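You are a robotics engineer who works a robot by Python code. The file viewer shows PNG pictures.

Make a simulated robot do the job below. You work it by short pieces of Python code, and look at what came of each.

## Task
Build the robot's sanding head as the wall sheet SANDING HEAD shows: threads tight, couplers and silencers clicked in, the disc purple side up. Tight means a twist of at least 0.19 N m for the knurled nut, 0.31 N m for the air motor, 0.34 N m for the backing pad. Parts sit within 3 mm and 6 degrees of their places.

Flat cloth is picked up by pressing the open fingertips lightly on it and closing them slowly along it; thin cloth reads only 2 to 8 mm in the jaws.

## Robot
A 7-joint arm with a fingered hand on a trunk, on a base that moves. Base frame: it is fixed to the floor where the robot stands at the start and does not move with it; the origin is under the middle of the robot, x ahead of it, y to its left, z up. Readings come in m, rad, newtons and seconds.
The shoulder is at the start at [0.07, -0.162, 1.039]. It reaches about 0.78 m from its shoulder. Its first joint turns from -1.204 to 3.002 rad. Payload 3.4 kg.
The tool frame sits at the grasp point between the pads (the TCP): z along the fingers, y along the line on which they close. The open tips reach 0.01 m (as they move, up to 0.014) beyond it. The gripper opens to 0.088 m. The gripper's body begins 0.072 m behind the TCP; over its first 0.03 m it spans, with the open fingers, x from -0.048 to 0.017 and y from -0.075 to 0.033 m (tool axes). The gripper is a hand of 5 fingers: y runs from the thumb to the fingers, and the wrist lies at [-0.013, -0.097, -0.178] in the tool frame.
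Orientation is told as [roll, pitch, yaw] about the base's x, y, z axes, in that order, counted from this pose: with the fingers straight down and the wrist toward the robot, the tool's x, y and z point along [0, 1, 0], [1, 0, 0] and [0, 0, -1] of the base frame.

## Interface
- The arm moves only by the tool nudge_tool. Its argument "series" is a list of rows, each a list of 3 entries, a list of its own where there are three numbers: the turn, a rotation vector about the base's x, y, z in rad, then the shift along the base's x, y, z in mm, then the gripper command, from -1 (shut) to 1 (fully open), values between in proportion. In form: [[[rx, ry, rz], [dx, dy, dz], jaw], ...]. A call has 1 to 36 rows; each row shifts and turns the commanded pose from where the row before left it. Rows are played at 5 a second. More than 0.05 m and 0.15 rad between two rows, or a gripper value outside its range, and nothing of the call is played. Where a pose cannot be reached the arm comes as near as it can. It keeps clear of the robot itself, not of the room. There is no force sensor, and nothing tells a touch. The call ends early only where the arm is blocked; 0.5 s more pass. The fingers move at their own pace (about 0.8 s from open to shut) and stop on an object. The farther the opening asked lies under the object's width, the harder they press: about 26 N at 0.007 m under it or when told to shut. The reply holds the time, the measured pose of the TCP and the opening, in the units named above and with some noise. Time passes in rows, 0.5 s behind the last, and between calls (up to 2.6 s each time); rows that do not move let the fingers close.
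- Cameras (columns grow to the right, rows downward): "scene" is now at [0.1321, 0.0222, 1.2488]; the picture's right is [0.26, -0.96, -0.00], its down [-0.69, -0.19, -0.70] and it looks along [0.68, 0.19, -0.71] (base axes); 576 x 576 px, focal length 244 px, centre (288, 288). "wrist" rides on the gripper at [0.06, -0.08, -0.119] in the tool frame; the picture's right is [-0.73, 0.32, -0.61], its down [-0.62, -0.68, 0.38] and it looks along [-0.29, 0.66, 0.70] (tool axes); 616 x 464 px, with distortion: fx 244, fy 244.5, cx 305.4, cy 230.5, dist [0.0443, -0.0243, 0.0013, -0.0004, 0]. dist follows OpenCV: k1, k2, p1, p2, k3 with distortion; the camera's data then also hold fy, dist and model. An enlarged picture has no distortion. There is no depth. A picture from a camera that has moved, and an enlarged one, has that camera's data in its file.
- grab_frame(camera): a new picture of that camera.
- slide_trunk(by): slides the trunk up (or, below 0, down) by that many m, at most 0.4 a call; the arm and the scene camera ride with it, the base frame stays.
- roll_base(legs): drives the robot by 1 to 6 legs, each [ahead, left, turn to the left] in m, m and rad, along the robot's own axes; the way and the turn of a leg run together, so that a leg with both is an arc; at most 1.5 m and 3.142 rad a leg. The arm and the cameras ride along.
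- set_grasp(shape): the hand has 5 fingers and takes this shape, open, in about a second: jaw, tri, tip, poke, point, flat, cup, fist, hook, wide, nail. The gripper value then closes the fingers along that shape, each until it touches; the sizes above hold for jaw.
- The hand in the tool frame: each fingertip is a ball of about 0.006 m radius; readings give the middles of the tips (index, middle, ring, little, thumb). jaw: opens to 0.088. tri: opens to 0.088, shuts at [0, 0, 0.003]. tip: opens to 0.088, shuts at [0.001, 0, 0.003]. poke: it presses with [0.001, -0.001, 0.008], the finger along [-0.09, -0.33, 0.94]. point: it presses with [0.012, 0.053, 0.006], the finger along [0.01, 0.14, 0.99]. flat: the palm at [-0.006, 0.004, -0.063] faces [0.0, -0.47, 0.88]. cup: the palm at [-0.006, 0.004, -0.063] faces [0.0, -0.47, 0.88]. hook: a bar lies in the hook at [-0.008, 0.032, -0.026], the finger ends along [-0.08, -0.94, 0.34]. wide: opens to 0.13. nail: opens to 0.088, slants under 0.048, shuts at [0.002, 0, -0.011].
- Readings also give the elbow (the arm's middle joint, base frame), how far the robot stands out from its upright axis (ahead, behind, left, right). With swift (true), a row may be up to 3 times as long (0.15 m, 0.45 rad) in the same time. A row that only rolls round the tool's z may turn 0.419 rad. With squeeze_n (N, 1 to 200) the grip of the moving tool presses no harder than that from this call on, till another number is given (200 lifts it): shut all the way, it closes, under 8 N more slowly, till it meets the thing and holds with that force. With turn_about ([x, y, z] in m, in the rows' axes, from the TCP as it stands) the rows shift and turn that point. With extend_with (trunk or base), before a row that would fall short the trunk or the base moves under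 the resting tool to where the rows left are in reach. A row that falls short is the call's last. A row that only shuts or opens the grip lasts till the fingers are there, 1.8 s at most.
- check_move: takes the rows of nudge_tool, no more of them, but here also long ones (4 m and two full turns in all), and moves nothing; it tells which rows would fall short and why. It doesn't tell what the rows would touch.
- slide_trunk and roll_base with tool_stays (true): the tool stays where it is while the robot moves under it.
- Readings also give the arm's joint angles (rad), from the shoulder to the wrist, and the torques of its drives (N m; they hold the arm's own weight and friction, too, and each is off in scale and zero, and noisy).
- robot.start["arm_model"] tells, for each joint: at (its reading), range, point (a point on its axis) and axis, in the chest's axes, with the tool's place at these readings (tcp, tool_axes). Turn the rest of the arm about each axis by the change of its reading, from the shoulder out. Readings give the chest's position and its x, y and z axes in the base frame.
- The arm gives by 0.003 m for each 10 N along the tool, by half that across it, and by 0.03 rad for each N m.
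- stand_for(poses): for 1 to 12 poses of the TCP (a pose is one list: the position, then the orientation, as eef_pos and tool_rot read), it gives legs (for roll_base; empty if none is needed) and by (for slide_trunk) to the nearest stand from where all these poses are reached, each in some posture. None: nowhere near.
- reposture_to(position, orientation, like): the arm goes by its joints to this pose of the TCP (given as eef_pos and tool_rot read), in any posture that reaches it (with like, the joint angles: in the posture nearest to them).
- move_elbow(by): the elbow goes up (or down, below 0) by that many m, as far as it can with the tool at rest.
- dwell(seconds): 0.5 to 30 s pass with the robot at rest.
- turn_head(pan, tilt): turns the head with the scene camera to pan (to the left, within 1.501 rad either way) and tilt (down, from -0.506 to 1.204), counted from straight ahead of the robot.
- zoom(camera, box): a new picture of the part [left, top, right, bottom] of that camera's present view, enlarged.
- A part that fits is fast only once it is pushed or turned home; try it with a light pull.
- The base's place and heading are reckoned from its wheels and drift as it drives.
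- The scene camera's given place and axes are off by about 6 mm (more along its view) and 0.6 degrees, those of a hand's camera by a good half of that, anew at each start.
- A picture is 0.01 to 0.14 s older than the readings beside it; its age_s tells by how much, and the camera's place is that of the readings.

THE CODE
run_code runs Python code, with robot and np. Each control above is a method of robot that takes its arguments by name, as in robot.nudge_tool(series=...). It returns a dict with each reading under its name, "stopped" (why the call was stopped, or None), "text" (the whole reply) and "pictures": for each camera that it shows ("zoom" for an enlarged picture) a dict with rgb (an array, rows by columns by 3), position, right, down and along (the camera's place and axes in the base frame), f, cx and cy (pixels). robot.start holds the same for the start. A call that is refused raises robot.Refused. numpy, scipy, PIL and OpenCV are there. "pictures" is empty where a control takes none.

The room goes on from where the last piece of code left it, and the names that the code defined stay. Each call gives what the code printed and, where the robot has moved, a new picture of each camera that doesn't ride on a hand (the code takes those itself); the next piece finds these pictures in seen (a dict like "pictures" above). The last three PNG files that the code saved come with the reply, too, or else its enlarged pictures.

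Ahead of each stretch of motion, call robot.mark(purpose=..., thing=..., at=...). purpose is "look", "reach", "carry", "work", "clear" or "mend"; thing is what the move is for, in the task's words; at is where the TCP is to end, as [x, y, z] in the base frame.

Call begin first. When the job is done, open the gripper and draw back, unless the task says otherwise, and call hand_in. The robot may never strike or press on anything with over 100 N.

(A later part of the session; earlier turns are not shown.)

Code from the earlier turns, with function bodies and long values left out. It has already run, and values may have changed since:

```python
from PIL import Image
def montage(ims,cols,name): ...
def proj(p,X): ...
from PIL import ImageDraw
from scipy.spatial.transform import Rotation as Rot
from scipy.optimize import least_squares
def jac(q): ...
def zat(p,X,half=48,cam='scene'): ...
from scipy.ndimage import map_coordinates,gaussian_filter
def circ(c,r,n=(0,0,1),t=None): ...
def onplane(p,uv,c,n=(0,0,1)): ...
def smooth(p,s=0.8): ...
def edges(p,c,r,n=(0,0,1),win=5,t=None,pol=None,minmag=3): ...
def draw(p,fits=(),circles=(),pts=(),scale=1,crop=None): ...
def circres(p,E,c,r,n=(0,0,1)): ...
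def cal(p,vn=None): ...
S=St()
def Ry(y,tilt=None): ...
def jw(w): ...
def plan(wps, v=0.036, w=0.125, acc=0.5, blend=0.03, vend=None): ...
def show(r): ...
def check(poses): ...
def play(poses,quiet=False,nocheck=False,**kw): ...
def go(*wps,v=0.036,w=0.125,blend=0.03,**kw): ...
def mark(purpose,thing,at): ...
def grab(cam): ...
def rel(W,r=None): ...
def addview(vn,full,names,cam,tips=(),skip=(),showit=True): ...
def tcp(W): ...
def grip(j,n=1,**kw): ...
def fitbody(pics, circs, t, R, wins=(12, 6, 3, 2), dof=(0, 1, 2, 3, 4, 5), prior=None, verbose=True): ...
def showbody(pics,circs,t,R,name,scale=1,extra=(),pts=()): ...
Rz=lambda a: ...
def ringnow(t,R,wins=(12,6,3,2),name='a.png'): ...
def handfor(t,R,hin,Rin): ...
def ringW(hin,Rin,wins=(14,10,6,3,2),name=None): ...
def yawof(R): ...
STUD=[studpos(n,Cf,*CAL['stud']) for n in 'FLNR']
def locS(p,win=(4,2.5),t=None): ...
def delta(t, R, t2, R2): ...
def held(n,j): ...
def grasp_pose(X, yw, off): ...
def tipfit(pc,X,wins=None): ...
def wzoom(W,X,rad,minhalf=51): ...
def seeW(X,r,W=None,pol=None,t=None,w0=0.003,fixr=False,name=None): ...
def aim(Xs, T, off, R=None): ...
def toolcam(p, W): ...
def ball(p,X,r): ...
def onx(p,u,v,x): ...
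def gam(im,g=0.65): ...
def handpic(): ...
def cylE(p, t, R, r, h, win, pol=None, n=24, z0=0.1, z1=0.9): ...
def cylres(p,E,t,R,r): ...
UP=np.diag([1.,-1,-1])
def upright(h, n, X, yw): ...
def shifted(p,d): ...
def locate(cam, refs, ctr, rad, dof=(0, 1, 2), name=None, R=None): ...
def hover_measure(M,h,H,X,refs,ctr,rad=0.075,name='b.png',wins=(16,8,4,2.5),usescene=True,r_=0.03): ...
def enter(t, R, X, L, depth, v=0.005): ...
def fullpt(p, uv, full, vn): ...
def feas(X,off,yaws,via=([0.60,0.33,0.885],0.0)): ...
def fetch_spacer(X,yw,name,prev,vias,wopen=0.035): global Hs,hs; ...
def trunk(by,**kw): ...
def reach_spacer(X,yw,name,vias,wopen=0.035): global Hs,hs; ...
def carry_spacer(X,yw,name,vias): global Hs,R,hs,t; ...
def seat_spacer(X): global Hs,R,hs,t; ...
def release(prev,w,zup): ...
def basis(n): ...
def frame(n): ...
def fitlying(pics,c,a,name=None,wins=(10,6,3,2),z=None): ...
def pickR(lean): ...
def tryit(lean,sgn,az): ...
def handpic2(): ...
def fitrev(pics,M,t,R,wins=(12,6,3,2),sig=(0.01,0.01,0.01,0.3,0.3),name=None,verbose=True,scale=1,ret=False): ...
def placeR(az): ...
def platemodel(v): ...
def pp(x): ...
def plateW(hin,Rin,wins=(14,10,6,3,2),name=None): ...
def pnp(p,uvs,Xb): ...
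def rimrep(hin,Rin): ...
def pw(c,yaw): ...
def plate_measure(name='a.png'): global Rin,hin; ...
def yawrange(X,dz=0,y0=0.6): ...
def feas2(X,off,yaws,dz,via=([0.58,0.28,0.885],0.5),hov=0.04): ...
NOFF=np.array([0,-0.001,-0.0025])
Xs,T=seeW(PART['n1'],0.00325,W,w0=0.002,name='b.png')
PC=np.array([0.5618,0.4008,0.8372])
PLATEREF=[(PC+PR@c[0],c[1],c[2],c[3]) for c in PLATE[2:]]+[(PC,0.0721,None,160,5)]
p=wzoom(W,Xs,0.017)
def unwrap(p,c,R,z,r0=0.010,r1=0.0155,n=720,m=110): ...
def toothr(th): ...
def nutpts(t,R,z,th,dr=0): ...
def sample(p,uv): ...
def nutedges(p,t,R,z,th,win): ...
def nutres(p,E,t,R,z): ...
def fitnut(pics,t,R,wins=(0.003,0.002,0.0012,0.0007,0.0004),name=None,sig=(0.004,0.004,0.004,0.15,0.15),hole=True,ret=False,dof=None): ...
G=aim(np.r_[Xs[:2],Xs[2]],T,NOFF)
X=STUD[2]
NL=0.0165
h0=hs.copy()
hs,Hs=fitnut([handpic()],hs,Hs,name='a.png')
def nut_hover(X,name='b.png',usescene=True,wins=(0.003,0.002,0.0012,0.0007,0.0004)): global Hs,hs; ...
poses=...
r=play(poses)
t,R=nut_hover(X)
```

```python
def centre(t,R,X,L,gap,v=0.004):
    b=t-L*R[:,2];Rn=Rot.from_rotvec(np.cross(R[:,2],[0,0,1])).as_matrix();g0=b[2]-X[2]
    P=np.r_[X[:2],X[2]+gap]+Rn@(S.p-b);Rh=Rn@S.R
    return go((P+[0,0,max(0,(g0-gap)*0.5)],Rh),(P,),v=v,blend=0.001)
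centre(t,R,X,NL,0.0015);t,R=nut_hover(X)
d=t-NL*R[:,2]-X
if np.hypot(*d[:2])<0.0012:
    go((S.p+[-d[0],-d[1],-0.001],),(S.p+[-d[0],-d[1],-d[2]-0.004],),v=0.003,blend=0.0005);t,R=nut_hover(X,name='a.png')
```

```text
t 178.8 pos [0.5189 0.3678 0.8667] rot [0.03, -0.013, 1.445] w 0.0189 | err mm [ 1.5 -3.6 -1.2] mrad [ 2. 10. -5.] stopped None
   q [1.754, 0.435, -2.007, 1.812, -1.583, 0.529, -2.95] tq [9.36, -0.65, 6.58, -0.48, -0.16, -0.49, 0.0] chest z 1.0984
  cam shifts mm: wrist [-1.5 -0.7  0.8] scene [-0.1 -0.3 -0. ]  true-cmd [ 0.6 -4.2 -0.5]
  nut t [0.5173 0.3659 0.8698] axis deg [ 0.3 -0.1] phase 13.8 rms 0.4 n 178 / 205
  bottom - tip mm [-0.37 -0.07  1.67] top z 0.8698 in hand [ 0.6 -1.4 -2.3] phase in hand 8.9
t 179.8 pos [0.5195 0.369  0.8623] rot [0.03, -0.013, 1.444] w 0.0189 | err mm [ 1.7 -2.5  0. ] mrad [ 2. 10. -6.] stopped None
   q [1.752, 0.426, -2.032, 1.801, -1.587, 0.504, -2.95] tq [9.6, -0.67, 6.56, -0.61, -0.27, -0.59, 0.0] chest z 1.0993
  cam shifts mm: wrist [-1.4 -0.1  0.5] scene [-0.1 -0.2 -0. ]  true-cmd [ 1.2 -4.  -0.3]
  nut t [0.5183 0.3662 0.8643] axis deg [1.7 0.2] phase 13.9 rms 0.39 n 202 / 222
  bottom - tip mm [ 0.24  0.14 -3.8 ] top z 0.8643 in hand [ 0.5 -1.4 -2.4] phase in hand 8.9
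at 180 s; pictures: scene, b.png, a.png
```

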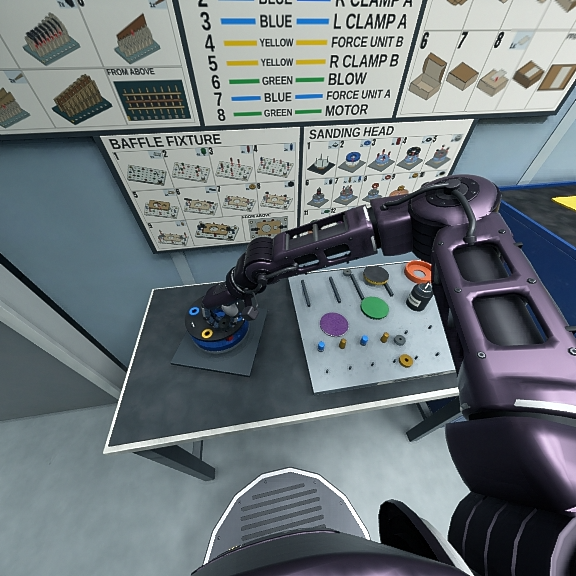

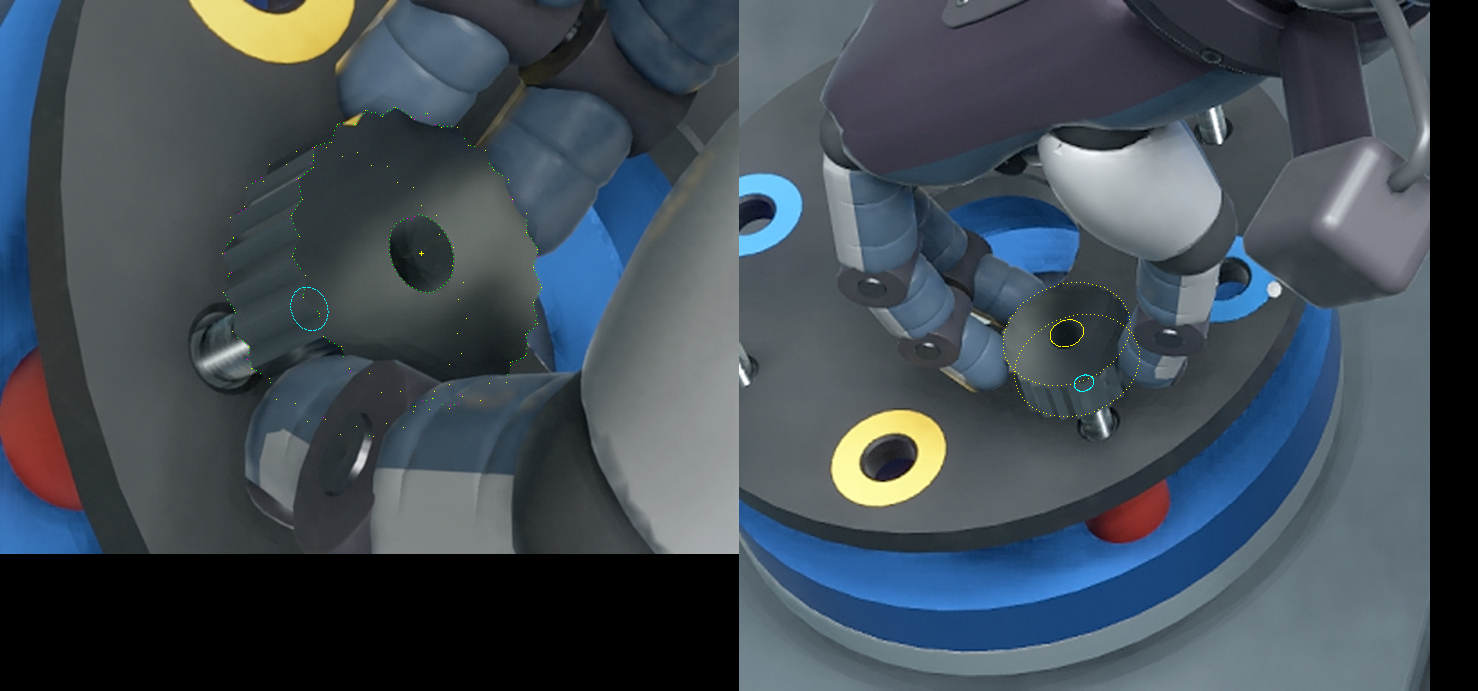

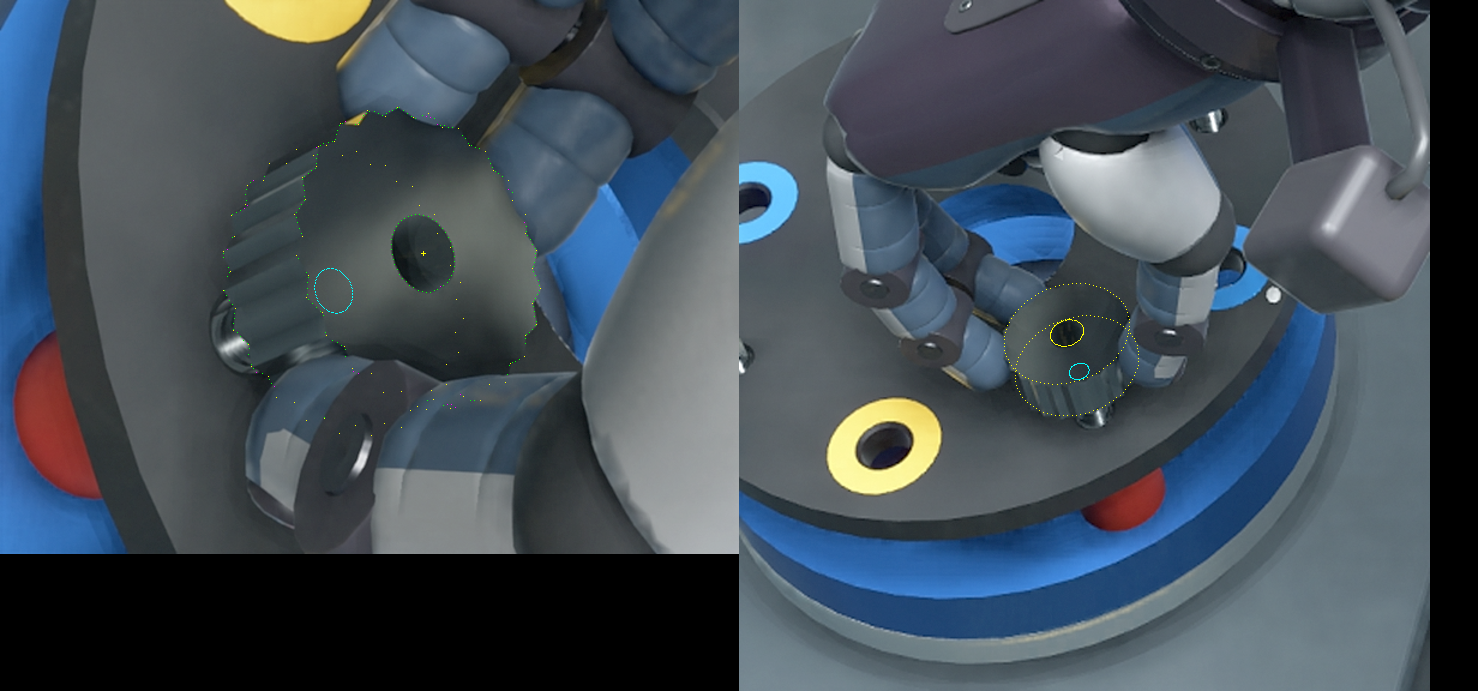

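```python
for k in range(3):
    z0=t[2];go((S.p+[0,0,-0.0035],),v=0.003);t,R=nut_hover(X,name='a.png')
    if z0-t[2]<0.002:break
```

```text
t 180.8 pos [0.5199 0.3695 0.8595] rot [0.028, -0.013, 1.445] w 0.0165 | err mm [ 2.1 -2.   0.7] mrad [ 2.  8. -5.] stopped None
   q [1.745, 0.422, -2.035, 1.801, -1.599, 0.499, -2.943] tq [9.71, -0.41, 6.68, -0.59, -0.31, -0.67, -0.01] chest z 1.0993
  cam shifts mm: wrist [-1.2  0.   0.6] scene [ 0.  -0.2 -0. ]  true-cmd [ 0.9 -3.9 -0.3]
  nut t [0.5184 0.3655 0.8607] axis deg [ 2.8 -1.2] phase 1.2 rms 0.41 n 182 / 200
  bottom - tip mm [-0.03 -0.15 -7.45] top z 0.8607 in hand [ 0.1 -2.1 -2.2] phase in hand 6.5
t 181.7 pos [0.5195 0.3689 0.8559] rot [0.028, -0.013, 1.445] w 0.0171 | err mm [ 1.7 -2.6  0.6] mrad [ 2.  8. -5.] stopped None
   q [1.742, 0.422, -2.039, 1.801, -1.609, 0.496, -2.936] tq [8.76, -1.03, 6.18, -0.17, -0.18, -0.49, 0.02] chest z 1.0993
  cam shifts mm: wrist [-0.6 -0.3  0.2] scene [-0.2 -0.2 -0. ]  true-cmd [ 0.4 -4.1  0.8]
  nut t [0.5173 0.3655 0.8583] axis deg [-0.1 -0. ] phase 0.2 rms 0.34 n 204 / 225
  bottom - tip mm [-0.2  -0.46 -9.85] top z 0.8583 in hand [ 0.6 -1.9 -2.2] phase in hand 7.6
t 182.6 pos [0.5182 0.3681 0.8553] rot [0.028, -0.016, 1.442] w 0.017 | err mm [ 0.4 -3.4  3.5] mrad [ 5.  8. -8.] stopped None
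   q [1.738, 0.421, -2.039, 1.799, -1.616, 0.494, -2.932] tq [7.59, -1.54, 4.31, 0.22, -0.22, -0.22, 0.03] chest z 1.0994
  cam shifts mm: wrist [-0.8 -0.2  0.4] scene [-0.1 -0.2 -0. ]  true-cmd [ 0.3 -3.9  3.1]
  nut t [0.5174 0.3655 0.8584] axis deg [ 0. -0.] phase 0.2 rms 0.36 n 213 / 228
  bottom - tip mm [-0.21 -0.5  -9.78] top z 0.8584 in hand [ 0.5 -2.1 -3.5] phase in hand 7.5
at 183 s; pictures: scene, a.png
```

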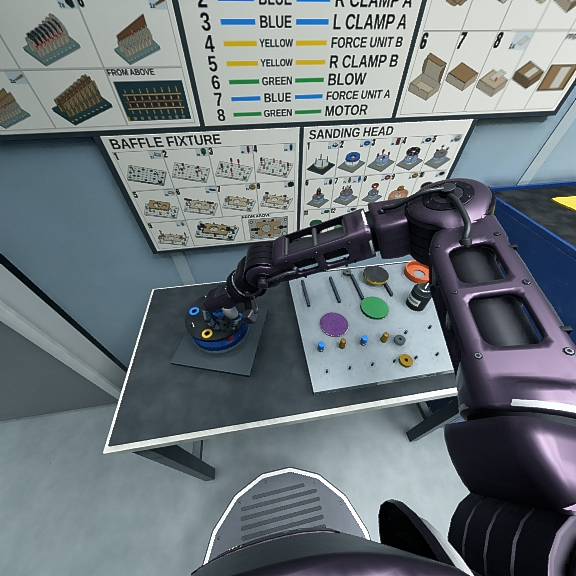

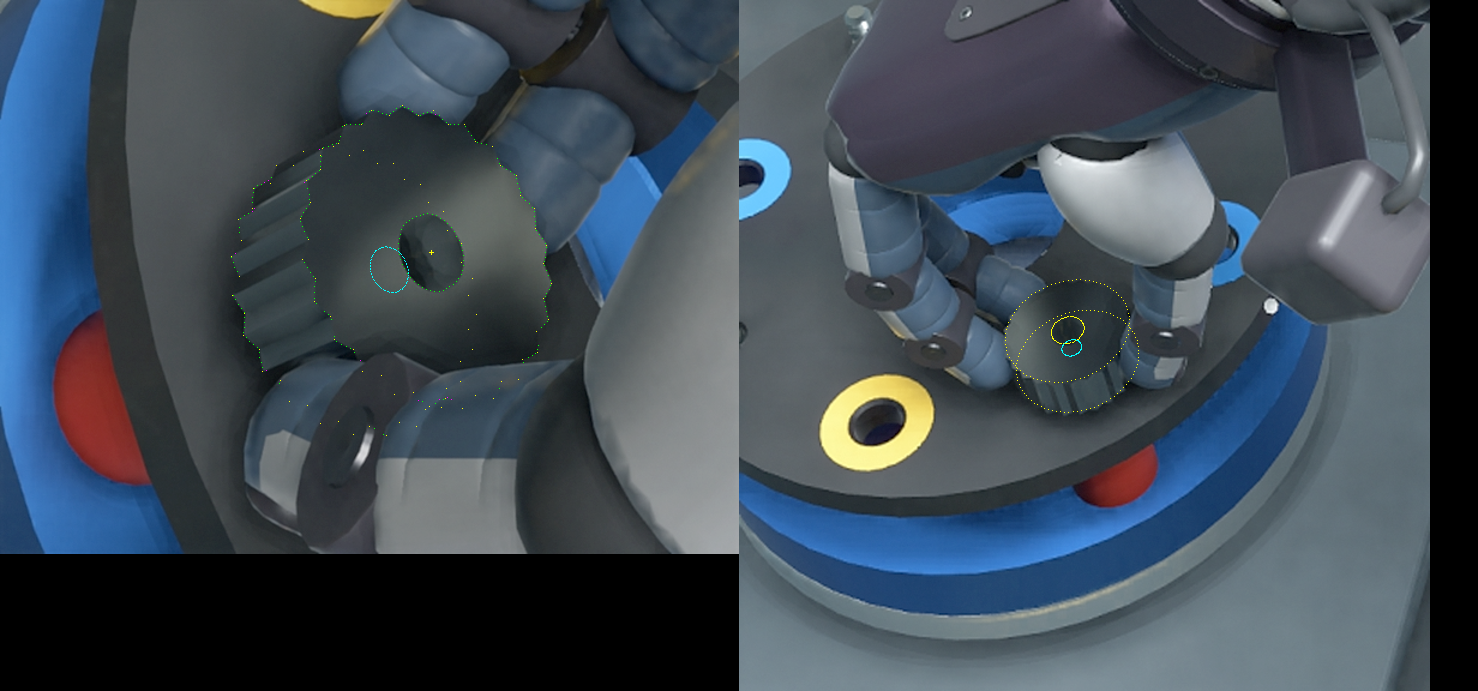

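```python
def kerr(y): return np.array([0.9,-2.3,0])*1e-3+np.clip((y-0.1)/1.35,-0.6,1.1)*np.array([-0.5,-1.7,0])*1e-3
def spin(axis,off,y0,y1,z0,z1,j0,j1=None,step=0.33,R0_=None,p0=None,err=kerr):
    # rows that turn the upright hand about a vertical axis lying at 'off' in the tool frame
    n=max(2,int(np.ceil(abs(y1-y0)/step))+1);w=np.ones(n);w[0]=w[-1]=0.5;fr=np.cumsum(w)/w.sum();out=[]
    for f in fr:
        y=y0+(y1-y0)*f;R=Ry(y);p=np.r_[axis[:2],z0+(z1-z0)*f]-R@np.r_[off[:2],0]-err(y)
        out.append((p,R,j0 if j1 is None else j1))
    return out
mark('work','knurled nut 1: screw it down',X+[0,0,0.002])
off=np.array([0.0005,-0.002])
poses=spin(X,off,1.445,-0.85,0.8548,0.8538,-1,step=0.14)
# take the small lean out over the first rows
lean=Rot.from_matrix(S.R@Ry(1.445).T).as_rotvec()
poses=[(p,Rot.from_rotvec(lean*max(0,1-(i+1)/4)).as_matrix()@R,j) for i,(p,R,j) in enumerate(poses)]
print(S.p,poses[0][0],len(poses))
r=play(poses,squeeze_n=9);print(r['fingertips'])
t,R=nut_hover(X,name='a.png')
```

```text
[0.5178 0.3715 0.8518] [0.518  0.3717 0.8548] 18
t 186.7 pos [0.5163 0.364  0.8533] rot [0.01, -0.002, -0.854] w 0.0166 | err mm [-1.  -1.4 -0.5] mrad [ 5. -9. -4.] stopped None
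   q [1.951, -0.241, -2.281, 1.531, -1.403, 1.41, -0.457] tq [9.43, 5.38, 0.96, -2.6, -0.69, 0.89, 0.2] chest z 1.1003
[[0.0067, 0.0129, 0.0043], [-0.0073, 0.0118, 0.0023], [-0.0219, -0.0041, -0.0547], [-0.0311, -0.0047, -0.0588], [-0.001, -0.0181, 0.0032]]
  cam shifts mm: wrist [ 1.3 -2.1 -1.3] scene [-0.  -0.2 -0. ]  true-cmd [ 1.  -1.8 -0.4]
  nut t [0.5173 0.3668 0.8577] axis deg [-0.3 -0. ] phase 14.9 rms 0.31 n 215 / 227
  bottom - tip mm [ -0.25   0.82 -10.46] top z 0.8577 in hand [ 1.3 -3.1 -4.2] phase in hand 11.2
at 187 s; pictures: scene, a.png
```

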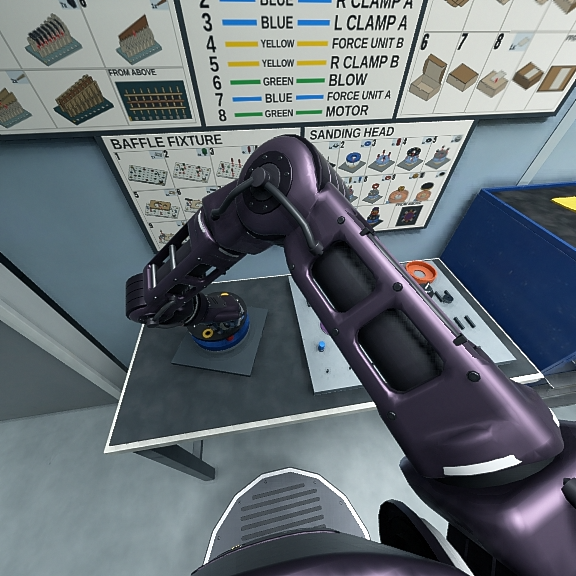

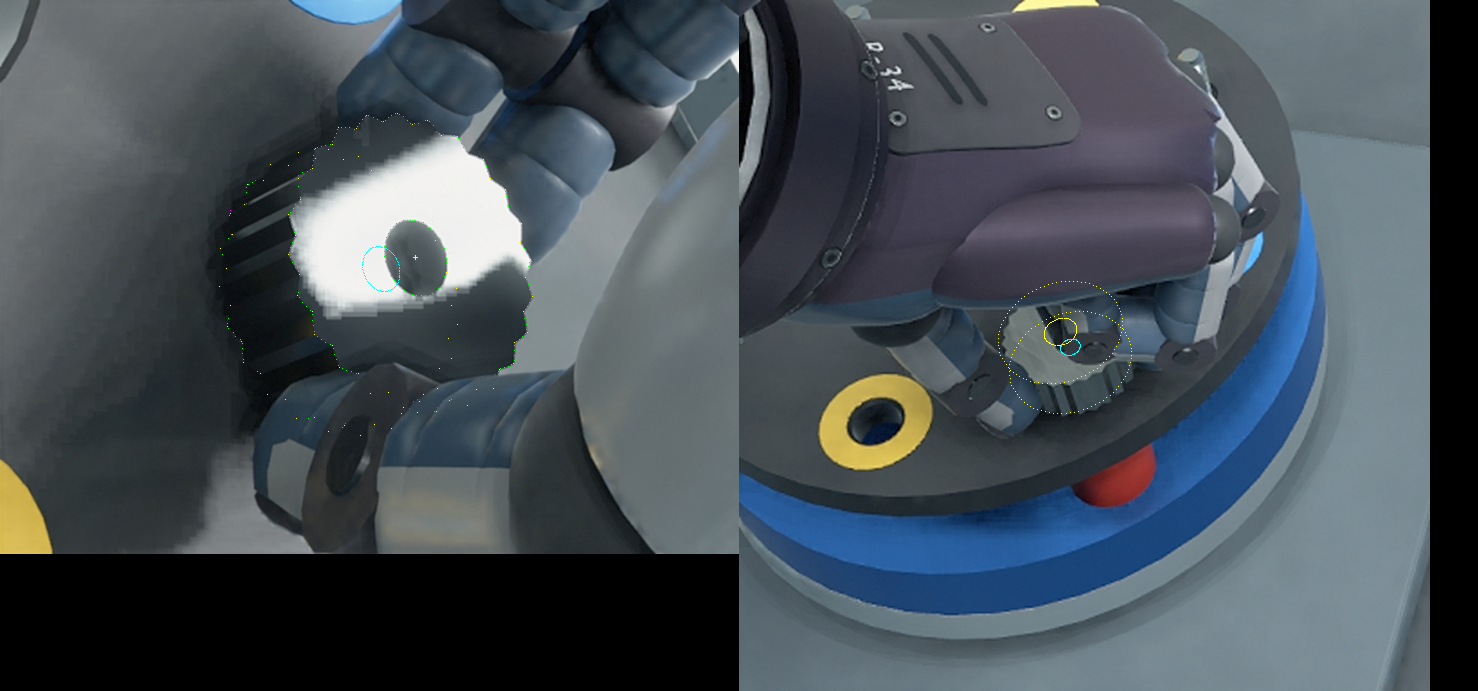

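```python
def nut_at(X,ztop,name='a.png'):
    W,dW=locate('wrist',PLATEREF,PC,0.075);T,Rt=tcp(W);T=T+dW;t=np.r_[X[:2],ztop]
    pW=shifted(wzoom(W,t-[0,0,0.006]-dW,0.02),dW);t,R=fitnut([pW],t,np.eye(3),wins=(0.002,0.0012,0.0007,0.0004),name=name,sig=(0.001,0.001,0.003,0.005,0.005))
    print('  top z',round(t[2],5),'xy off',np.round((t-X)[:2]*1000,2),'in hand',np.round(Rt.T@(t-T)*1000,1),'true-cmd',np.round((T-S.p)*1000,1));return t,R,T
JO=jw(0.036)
r=play([(S.p,S.R,JO)]+spin(X,off,-0.85,1.445,0.8545,0.8550,JO,step=0.3))
t,R,T=nut_at(X,0.8577)
```

```text
t 189.8 pos [0.5207 0.37   0.8533] rot [0.007, -0.002, 1.443] w 0.0366 | err mm [ 2.8 -1.9 -1.7] mrad [ 3.  7. -2.] stopped None
   q [1.93, 0.291, -2.307, 1.803, -1.491, 0.262, -2.897] tq [9.77, 0.67, 5.85, -0.81, -0.11, -0.38, -0.02] chest z 1.0994
  nut t [0.5173 0.3654 0.8581] axis deg [ 0. -0.] phase 14.9 rms 0.38 n 261 / 277
  top z 0.85814 xy off [-0.24 -0.52] in hand [ 1.8 -3.3 -3.6] true-cmd [ 1.6 -3.4 -0.4]
at 190 s; pictures: scene, a.png
```

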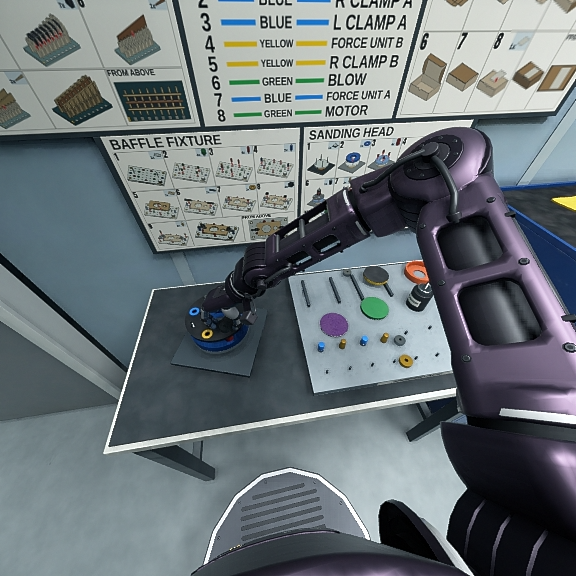

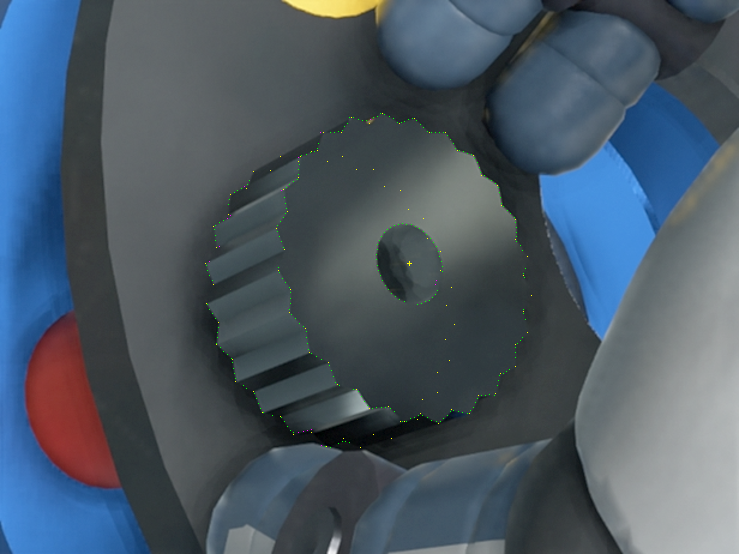

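```python
def kerr(y): return (np.array([1.0,-1.8,0])+np.clip((y+0.85)/2.3,0,1)*np.array([0.3,-1.8,0]))*1e-3
off=np.array([0.0,-0.001]);ztop=t[2]
def stroke(X,ztop,y0,y1,sq=14,dz=0.0004,back=True,step=0.3):
    z=ztop-0.0022
    rows=[(S.p,S.R,-1)]+spin(X,off,y0,y1,z,z-dz,-1,step=step,err=kerr)
    r=play(rows,squeeze_n=sq)
    if back:play([(S.p,S.R,JO)]+spin(X,off,y1,y0,z-dz,z-dz,JO,step=0.36,err=kerr),quiet=True)
    return r
for k in range(2):
    stroke(X,ztop,1.445,-0.95);t,R,T=nut_at(X,ztop);ztop=t[2]
```

```text
t 193.1 pos [0.5175 0.3656 0.855 ] rot [0.002, 0.005, -0.953] w 0.016 | err mm [ 0.3 -1.4 -0.5] mrad [ 5.  1. -3.] stopped None
   q [1.957, -0.281, -2.32, 1.463, -1.3, 1.407, -0.443] tq [9.79, 3.07, 2.93, -4.2, -0.73, 0.25, 0.14] chest z 1.1014
  nut t [0.5172 0.3654 0.8577] axis deg [-0. -0.] phase 7.9 rms 0.34 n 251 / 261
  top z 0.85772 xy off [-0.34 -0.52] in hand [ 0.4 -0.7 -4.1] true-cmd [ 1.4 -4.4 -1.9]
t 199.6 pos [0.5166 0.3652 0.8548] rot [0.002, -0.003, -0.951] w 0.0177 | err mm [-0.6 -1.8 -0.3] mrad [-1. -3. -1.] stopped None
   q [1.963, -0.281, -2.314, 1.466, -1.3, 1.415, -0.443] tq [9.92, 4.67, 0.83, -3.95, -0.87, 1.22, 0.26] chest z 1.0982
  nut t [0.5173 0.3654 0.8574] axis deg [-0.1 -0. ] phase 9.6 rms 0.33 n 252 / 262
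  top z 0.85742 xy off [-0.33 -0.53] in hand [ 0.6 -0.4 -3.5] true-cmd [ 1.5 -4.8 -1.2]
at 203 s; pictures: scene, a.png
```

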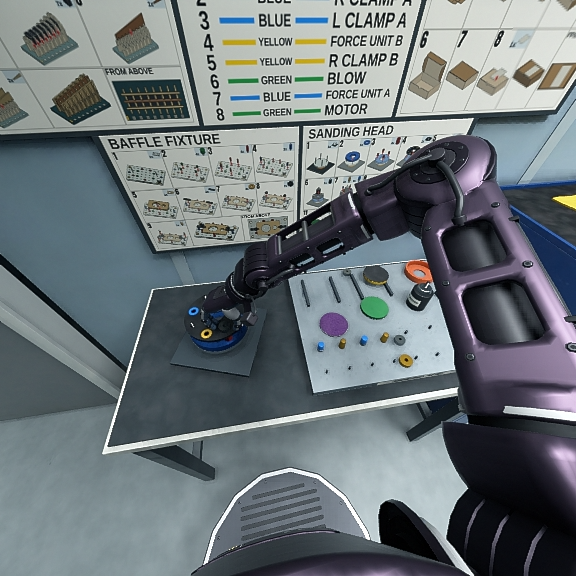

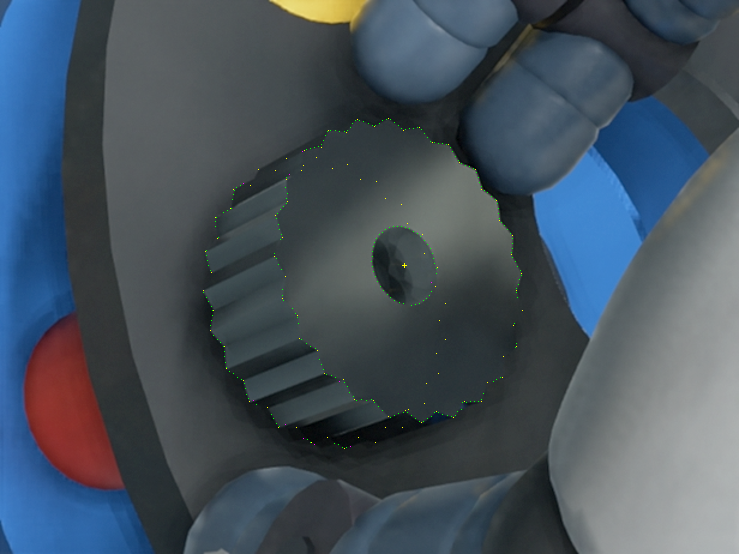

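```python
JO=jw(0.034)
import io,contextlib
def quiet(f,*a,**k):
    with contextlib.redirect_stdout(io.StringIO()): return f(*a,**k)
def run_down(X,ztop,y0,y1,nmax,zstop,sq=14):
    hist=[]
    for k in range(nmax):
        r=quiet(stroke,X,ztop,y0,y1,sq=sq);t,R,T=quiet(nut_at,X,ztop)
        print('stroke',k,'top z',round(t[2],5),'sank mm',round((ztop-t[2])*1000,2),'phase',round(np.degrees(yawof(R))%15,1),'xy',np.round((t-X)[:2]*1000,1),'tq',r['joint torques'][4:],'q6',r['joint angles'][5],'w',r['width'])
        d=ztop-t[2];ztop=t[2]
        if d<0.00018 or ztop<zstop:break
    return ztop
ztop=run_down(X,ztop,1.445,-0.85,12,0.8541)
```

```text
stroke 0 top z 0.85704 sank mm 0.38 phase 12.2 xy [-0.3 -0.6] tq [-0.14, 1.68, 0.0] q6 1.412 w 0.0173
stroke 1 top z 0.85656 sank mm 0.48 phase 8.2 xy [-0.2 -0.6] tq [-0.79, 1.28, 0.16] q6 1.408 w 0.0169
stroke 2 top z 0.85635 sank mm 0.21 phase 5.3 xy [-0.3 -0.5] tq [-0.88, 1.23, 0.24] q6 1.412 w 0.0175
stroke 3 top z 0.85594 sank mm 0.41 phase 11.1 xy [-0.2 -0.7] tq [-0.61, 1.14, 0.16] q6 1.412 w 0.0165
stroke 4 top z 0.85555 sank mm 0.39 phase 6.7 xy [-0.2 -0.6] tq [-0.64, 1.3, 0.16] q6 1.415 w 0.0166
stroke 5 top z 0.85528 sank mm 0.28 phase 2.1 xy [-0.2 -0.7] tq [-0.75, 0.79, 0.23] q6 1.412 w 0.0176
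stroke 6 top z 0.85483 sank mm 0.44 phase 11.5 xy [-0.2 -0.5] tq [-0.6, 1.35, 0.12] q6 1.415 w 0.0172
stroke 7 top z 0.85463 sank mm 0.2 phase 4.0 xy [-0.2 -0.7] tq [-0.47, 0.88, 0.13] q6 1.408 w 0.0169
stroke 8 top z 0.85451 sank mm 0.12 phase 7.8 xy [-0.2 -0.6] tq [-0.36, 1.68, 0.09] q6 1.412 w 0.0165
at 258 s; pictures: scene, a.png
```

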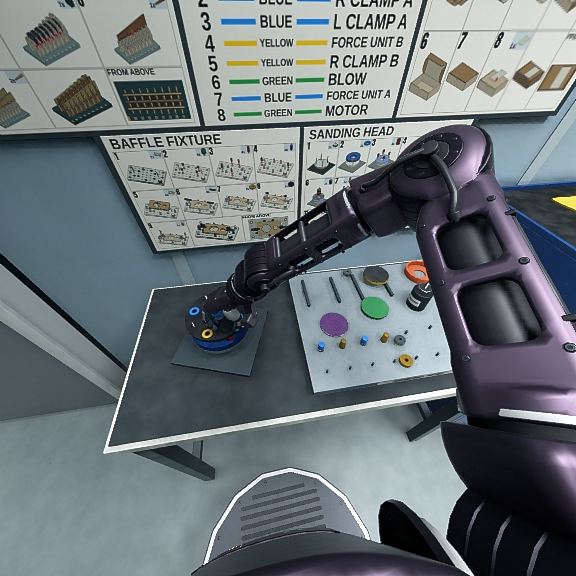

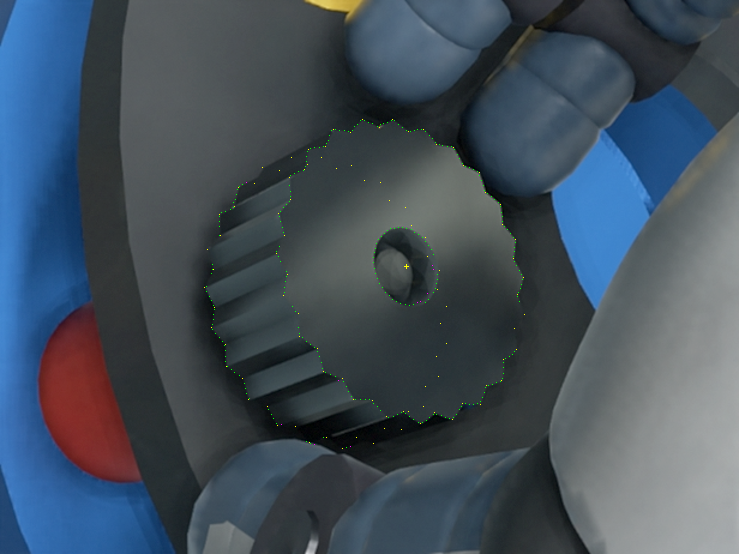

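```python
def wrench(r,base):
    # wrench at the TCP (base axes) that explains the change of the drive torques
    q=np.array(r['joint angles']);J,_,_=jac(q);C=np.array(r['chest axes']).T;d=np.array(r['joint torques'])-np.array(base)
    sg=np.array([.45,.45,.35,.35,.07,.07,.04]);A=J.T/sg[:,None];pr=np.diag(1/np.array([10,10,10,.15,.15,1.0]))
    w=np.linalg.lstsq(np.vstack([A,pr]),np.r_[d/sg,np.zeros(6)],rcond=None)[0];return C@w[:3],C@w[3:]
def nphase(X,ztop):
    t,R,T=quiet(nut_at,X,ztop);return np.degrees(yawof(R))%15,t[2]
base=S.last['joint torques'];print(base,nphase(X,ztop))
mark('work','knurled nut 1: tighten it',S.p)
r=play([(S.p,S.R,-1)],squeeze_n=200,nocheck=True,quiet=True);print(r['joint torques'],r['width'],nphase(X,ztop),wrench(r,base))
y=1.445
for k in range(6):
    r=play(spin(X,off,y,y-0.1,ztop-0.0022,ztop-0.0022,-1,err=kerr)[-1:],quiet=True);y-=0.1
    print(round(y,2),r['tool_rot'][2],r['joint torques'],r['width'],np.round(nphase(X,ztop),4),*wrench(r,base));print('    ',[r['fingertips'][i] for i in (0,1,4)])
```

```text
[9.07, 0.99, 6.05, -1.69, -0.11, -0.33, 0.0] (np.float64(7.79224918552952), np.float64(0.8545638380542878))
[9.67, 0.11, 4.42, -1.32, -0.29, -0.11, -0.09] 0.0143 (np.float64(11.32478259261637), np.float64(0.8542784240465197)) (array([ 0.1878, -0.6771, -1.4643]), array([ 0.0056, -0.0712,  0.0607]))
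1.34 1.329 [8.2, -1.45, 6.62, 2.42, 0.31, -0.99, 0.25] 0.013 [13.2338  0.8541] [-8.2514 -0.1984  1.0559] [-0.0287 -0.2198 -0.1339]
     [[0.0124, 0.0111, 0.0025], [-0.0063, 0.0123, 0.0031], [0.0015, -0.014, 0.0007]]
1.24 1.238 [9.14, 0.34, 4.65, 1.03, 0.18, -0.39, 0.08] 0.013 [3.2329 0.8542] [-4.829  -3.5838  0.9788] [ 0.0758 -0.1519 -0.0623]
     [[0.0064, 0.0122, 0.0028], [-0.0042, 0.0119, 0.0036], [-0.0056, -0.0142, 0.0016]]
1.14 1.131 [9.0, -0.74, 6.11, 2.12, 0.21, -0.66, 0.17] 0.0131 [10.4978  0.8543] [-6.9326 -1.7773  2.2577] [-0.0266 -0.3924 -0.2592]
     [[0.0064, 0.0122, 0.0028], [-0.0046, 0.0116, 0.0028], [-0.0034, -0.0146, 0.0012]]
1.04 1.026 [7.83, -6.4, 9.46, 4.48, 0.24, -2.34, 0.62] 0.0116 [7.6022 0.8541] [-12.3351   9.8114   0.9202] [-0.242  -0.7523 -0.6747]
     [[0.0063, 0.0148, 0.004], [-0.009, 0.0042, -0.0002], [0.0035, -0.0132, 0.0008]]
0.94 0.935 [7.66, -5.4, 9.07, 4.14, 0.18, -2.22, 0.6] 0.0118 [7.0832 0.853 ] [-11.6207   8.4321   1.3264] [-0.1262 -0.6917 -0.6308]
     [[0.0067, 0.0134, 0.0038], [-0.0082, 0.0052, 0.0001], [0.0013, -0.0132, 0.0011]]
0.84 0.829 [7.67, -6.2, 8.82, 3.42, 0.06, -2.16, 0.59] 0.0109 [8.107  0.8541] [-10.6195   9.7136   0.2363] [-0.2028 -0.7076 -0.6571]
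     [[0.0107, 0.013, 0.0034], [-0.0081, 0.0055, 0.001], [-0.001, -0.0133, 0.0005]]
at 264 s; pictures: scene, a.png
```

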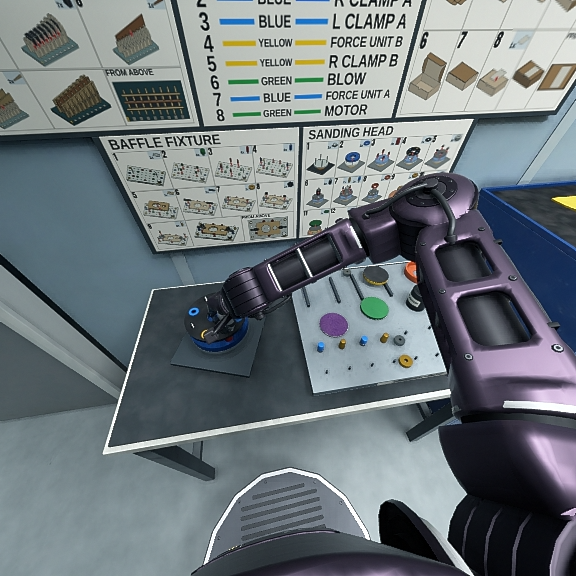

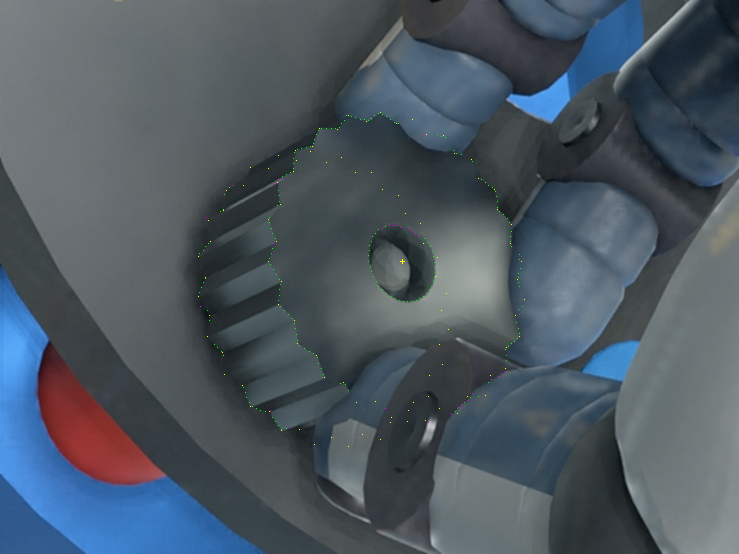

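```python
def wrench(r,base):
    q=np.array(r['joint angles']);J,p,Rt=jac(q);d=np.array(r['joint torques'])-np.array(base)
    sg=np.hypot([.5,.5,.4,.5,.08,.09,.04],0.1*np.abs(d));Jt=np.vstack([Rt.T@J[:3],Rt.T@J[3:]]);A=Jt.T/sg[:,None];pr=np.diag(1/np.array([30,30,30,.04,.04,1.0]))
    w=np.linalg.lstsq(np.vstack([A,pr]),np.r_[d/sg,np.zeros(6)],rcond=None)[0];return np.round(w[:3],1),round(w[5],2)
def nstate(X,ztop):
    t,R,T=quiet(nut_at,X,ztop);Rt=tcp(grab('wrist'))[1];return round(np.degrees(yawof(R))%15,1),round(t[2],4),np.round(Rt.T@(t-T)*1000,1)
def tips(r): return np.round(np.array(r['fingertips'])[[0,1,4]]*1000,1).tolist()
ztop=0.8542
r=play([(S.p,S.R,JO)]*2,nocheck=True,quiet=True);base=r['joint torques'];print('open',base,nstate(X,ztop))
r=play([(S.p,S.R,-1)],squeeze_n=13,nocheck=True,quiet=True);print('shut',r['joint torques'],nstate(X,ztop),wrench(r,base),tips(r))
for k in range(8):
    r=play(spin(X,off,y,y-0.087,ztop-0.0022,ztop-0.0022,-1,err=kerr)[-1:],quiet=True);y-=0.087
    print(round(y,2),r['joint torques'][4:],nstate(X,ztop),wrench(r,base),tips(r))
```

```text
open [9.0, 0.18, 6.27, -0.16, -0.46, -0.09, -0.03] (np.float64(8.2), np.float64(0.8542), array([ 0.3, -1.9, -3.2]))
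shut [9.61, 0.41, 6.07, 0.06, -0.32, -0.12, -0.01] (np.float64(8.2), np.float64(0.8538), array([ 0.4, -1.8, -3.3])) (array([ 0. , -1.6, -1.4]), np.float64(0.03)) [[6.7, 14.6, 4.0], [-6.5, 13.5, 2.7], [-0.7, -17.5, 2.3]]
0.76 [-0.18, -0.29, 0.12] (np.float64(7.8), np.float64(0.8542), array([ 0.9, -1.2, -3.2])) (array([ 1.4, -3. , -2.7]), np.float64(0.14)) [[8.3, 14.3, 3.8], [-8.5, 13.0, 2.9], [-1.1, -16.9, 1.1]]
0.67 [-0.32, -0.27, 0.2] (np.float64(6.7), np.float64(0.8542), array([ 0.7, -1.4, -3.2])) (array([ 1.9, -1.6, -2.1]), np.float64(0.22)) [[7.8, 13.5, 2.8], [-8.5, 13.0, 2.9], [-1.5, -17.4, 3.2]]
0.58 [-0.23, 0.14, 0.08] (np.float64(5.9), np.float64(0.8543), array([ 0. , -1.2, -3. ])) (array([-0.4, -1.8, -1. ]), np.float64(0.17)) [[9.7, 12.8, 4.3], [-6.8, 12.4, 3.1], [0.8, -17.8, 1.2]]
0.5 [-0.54, 0.31, 0.1] (np.float64(5.9), np.float64(0.8541), array([-0.3, -1.5, -2.9])) (array([-1.6, -0. , -1.5]), np.float64(0.19)) [[9.3, 12.0, 3.7], [-6.8, 12.4, 3.1], [0.8, -17.8, 1.2]]
0.41 [-0.27, 0.58, 0.09] (np.float64(3.1), np.float64(0.8537), array([-0.5, -1.5, -2.9])) (array([-2.5, -0.4, -0.6]), np.float64(0.24)) [[9.3, 12.0, 3.7], [-6.8, 12.4, 3.1], [0.8, -17.8, 1.2]]
0.32 [-0.43, 0.63, 0.06] (np.float64(14.4), np.float64(0.8541), array([-0.5, -1.5, -2.8])) (array([-2.6,  0.4, -1.3]), np.float64(0.2)) [[9.3, 12.0, 3.7], [-6.8, 12.4, 3.1], [0.8, -17.8, 1.2]]
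0.24 [-0.08, 0.9, -0.02] (np.float64(12.1), np.float64(0.8539), array([-0.8, -1.4, -3. ])) (array([-4.9, -0.3, -1. ]), np.float64(0.18)) [[9.3, 12.0, 3.7], [-7.3, 13.3, 3.2], [-1.4, -16.1, 2.7]]
0.15 [-0.19, 0.96, 0.04] (np.float64(5.7), np.float64(0.854), array([-0.4, -1.4, -2.9])) (array([-4.7,  2.1,  0.7]), np.float64(0.23)) [[7.6, 13.3, 4.1], [-6.8, 12.9, 3.2], [1.3, -16.9, 2.6]]
at 274 s; pictures: scene, a.png
```

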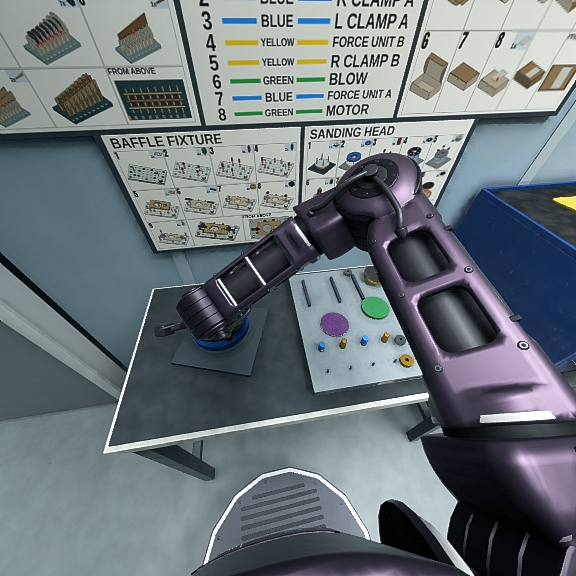

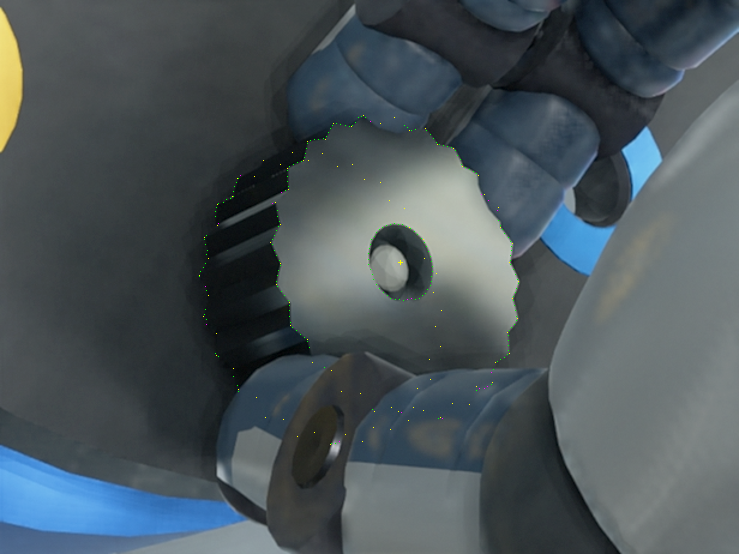

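```python
for k in range(8):
    r=play(spin(X,off,y,y-0.087,ztop-0.0022,ztop-0.0022,-1,err=kerr)[-1:],quiet=True);y-=0.087
    print(round(y,2),r['joint torques'],r['joint angles'][5],nstate(X,ztop),tips(r))
rs=r
r=play([(S.p,S.R,JO)]*2,nocheck=True,quiet=True);base=r['joint torques'];print('open',base,nstate(X,ztop),wrench(rs,base))
```

```text
0.06 [8.92, 2.64, 3.58, -1.36, -0.12, 1.22, 0.07] 1.276 (np.float64(2.0), np.float64(0.8542), array([-0.6, -1.4, -2.7])) [[7.6, 13.3, 4.1], [-6.8, 12.9, 3.2], [1.3, -16.9, 2.6]]
-0.03 [8.79, 2.82, 3.34, -2.02, 0.0, 1.27, 0.1] 1.271 (np.float64(13.4), np.float64(0.854), array([-0.8, -1.4, -2.8])) [[7.6, 13.3, 4.1], [-6.8, 12.9, 3.2], [1.3, -16.9, 2.6]]
-0.11 [8.96, 3.1, 2.41, -0.84, 0.42, 1.27, -0.13] 1.279 (np.float64(11.6), np.float64(0.8539), array([-1.1, -1.5, -3.1])) [[8.4, 12.5, 4.2], [-6.5, 14.3, 3.1], [-0.7, -16.9, 2.4]]
-0.2 [8.27, 4.39, 2.38, -0.74, 0.33, 1.59, 0.0] 1.351 (np.float64(8.8), np.float64(0.8538), array([-1.3, -1.6, -2.8])) [[8.4, 12.5, 4.2], [-6.5, 14.3, 3.1], [-0.7, -16.9, 2.4]]
-0.29 [7.74, 2.72, 2.69, -0.24, 0.53, 1.17, 0.0] 1.395 (np.float64(4.7), np.float64(0.8542), array([-1.2, -1.8, -2.7])) [[8.6, 12.8, 4.6], [-6.9, 12.5, 3.3], [-0.7, -16.9, 2.4]]
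-0.37 [8.76, 1.17, 4.64, -2.11, -0.51, 0.34, 0.27] 1.41 (np.float64(5.3), np.float64(0.8541), array([ 1.8, -2.4, -2.6])) [[8.6, 12.8, 4.6], [-7.7, 11.5, 1.9], [-0.3, -17.6, 3.5]]
-0.46 [10.03, 1.88, 5.12, -3.04, -0.71, 0.24, 0.38] 1.408 (np.float64(4.9), np.float64(0.854), array([ 2. , -1.8, -2.6])) [[8.6, 12.8, 4.6], [-7.7, 11.5, 1.9], [-0.3, -16.7, 1.7]]
-0.55 [9.48, 2.27, 4.97, -3.47, -0.76, 0.43, 0.41] 1.408 (np.float64(4.7), np.float64(0.8538), array([ 1.6, -1.8, -2.7])) [[8.6, 12.8, 4.6], [-7.7, 11.5, 1.9], [-2.0, -17.1, 1.9]]
open [8.68, 2.76, 4.11, -1.92, -0.42, 0.36, -0.05] (np.float64(6.1), np.float64(0.8543), array([ 1.3, -2.5, -3.2])) (array([ 2.8, -0.1, -2.3]), np.float64(0.44))
at 280 s; pictures: scene, a.png
```

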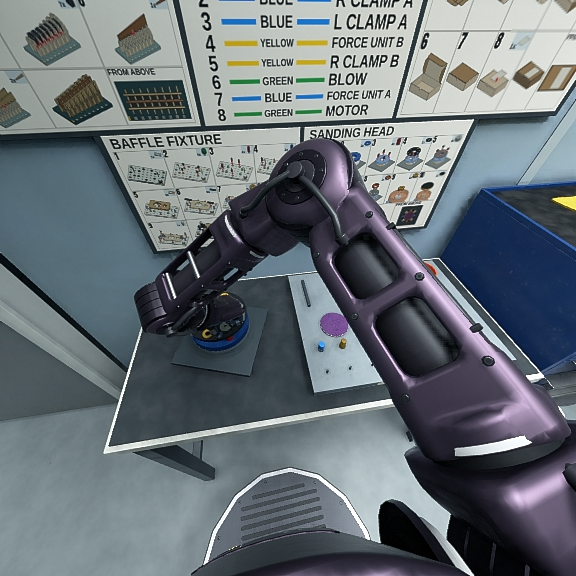

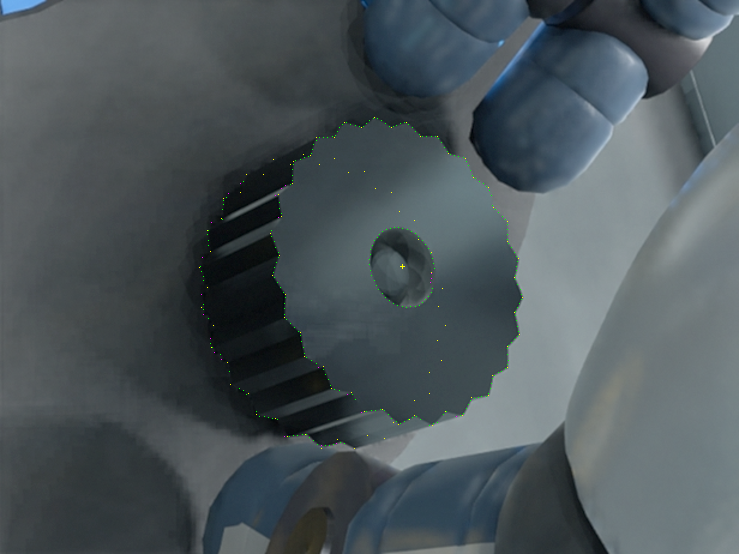

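```python
r=play(spin(X,off,y,0.9,ztop-0.0022,ztop-0.0022,JO,step=0.36,err=kerr),quiet=True);y=0.9;print('open',r['joint torques'],nstate(X,ztop))
r=play([(S.p,S.R,-1)],squeeze_n=17,nocheck=True,quiet=True);base=r['joint torques'];print('shut',r['joint torques'],nstate(X,ztop),tips(r))
for k in range(5):
    r=play(spin(X,off,y,y-0.17,ztop-0.0022,ztop-0.0022,-1,err=kerr),quiet=True);y-=0.17
    print(round(y,2),r['joint torques'],nstate(X,ztop),tips(r))
rs=r;Image.open('a.png').save('b.png')
r=play([(S.p,S.R,JO)]*2,nocheck=True,quiet=True);base=r['joint torques'];print('open',base,nstate(X,ztop),wrench(rs,base))
```

```text
open [8.96, 0.82, 5.74, -0.77, -0.39, 0.05, 0.09] (np.float64(5.9), np.float64(0.8543), array([ 1. , -0.6, -3.2]))
shut [9.54, -1.92, 7.47, -0.14, -0.41, -0.55, 0.2] (np.float64(6.0), np.float64(0.8541), array([ 0.7, -0.8, -3.2])) [[6.8, 14.9, 3.4], [-8.1, 13.2, 2.4], [-0.8, -15.2, 1.9]]
0.73 [9.44, 0.3, 6.8, -0.32, -0.62, -0.32, 0.13] (np.float64(5.8), np.float64(0.8542), array([ 0.5, -1.1, -3.3])) [[8.5, 13.9, 3.7], [-7.7, 12.8, 3.2], [-2.9, -15.8, 1.6]]
0.56 [10.21, 1.1, 5.91, -2.11, -0.7, 0.51, 0.07] (np.float64(5.3), np.float64(0.8539), array([-0.3, -0.7, -3.1])) [[8.5, 13.9, 3.7], [-7.6, 14.1, 2.8], [-0.3, -16.3, 2.3]]
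0.39 [9.75, 2.32, 5.63, -2.91, -0.82, 0.98, 0.24] (np.float64(2.8), np.float64(0.8537), array([-1.4, -0.7, -2.7])) [[6.9, 12.9, 2.8], [-8.8, 14.1, 3.3], [-0.3, -16.3, 2.3]]
0.22 [9.54, 2.49, 4.99, -2.16, -0.57, 1.29, 0.24] (np.float64(12.3), np.float64(0.8549), array([-1.7, -0.7, -2.7])) [[7.9, 12.9, 3.2], [-8.8, 14.1, 3.3], [-0.7, -15.7, 1.5]]
0.05 [9.53, 0.05, 6.21, -2.29, -0.8, 0.09, 0.38] (np.float64(13.3), np.float64(0.8542), array([ 1.7, -1.3, -2.9])) [[7.0, 13.9, 3.1], [-8.4, 11.0, 1.6], [-0.7, -15.7, 1.5]]
open [8.47, 1.75, 4.65, -0.3, -0.5, 0.3, 0.09] (np.float64(14.1), np.float64(0.8541), array([ 0.5, -2. , -2.7])) (array([ 3. ,  0. , -2.2]), np.float64(0.26))
at 291 s; pictures: scene, b.png, a.png
```

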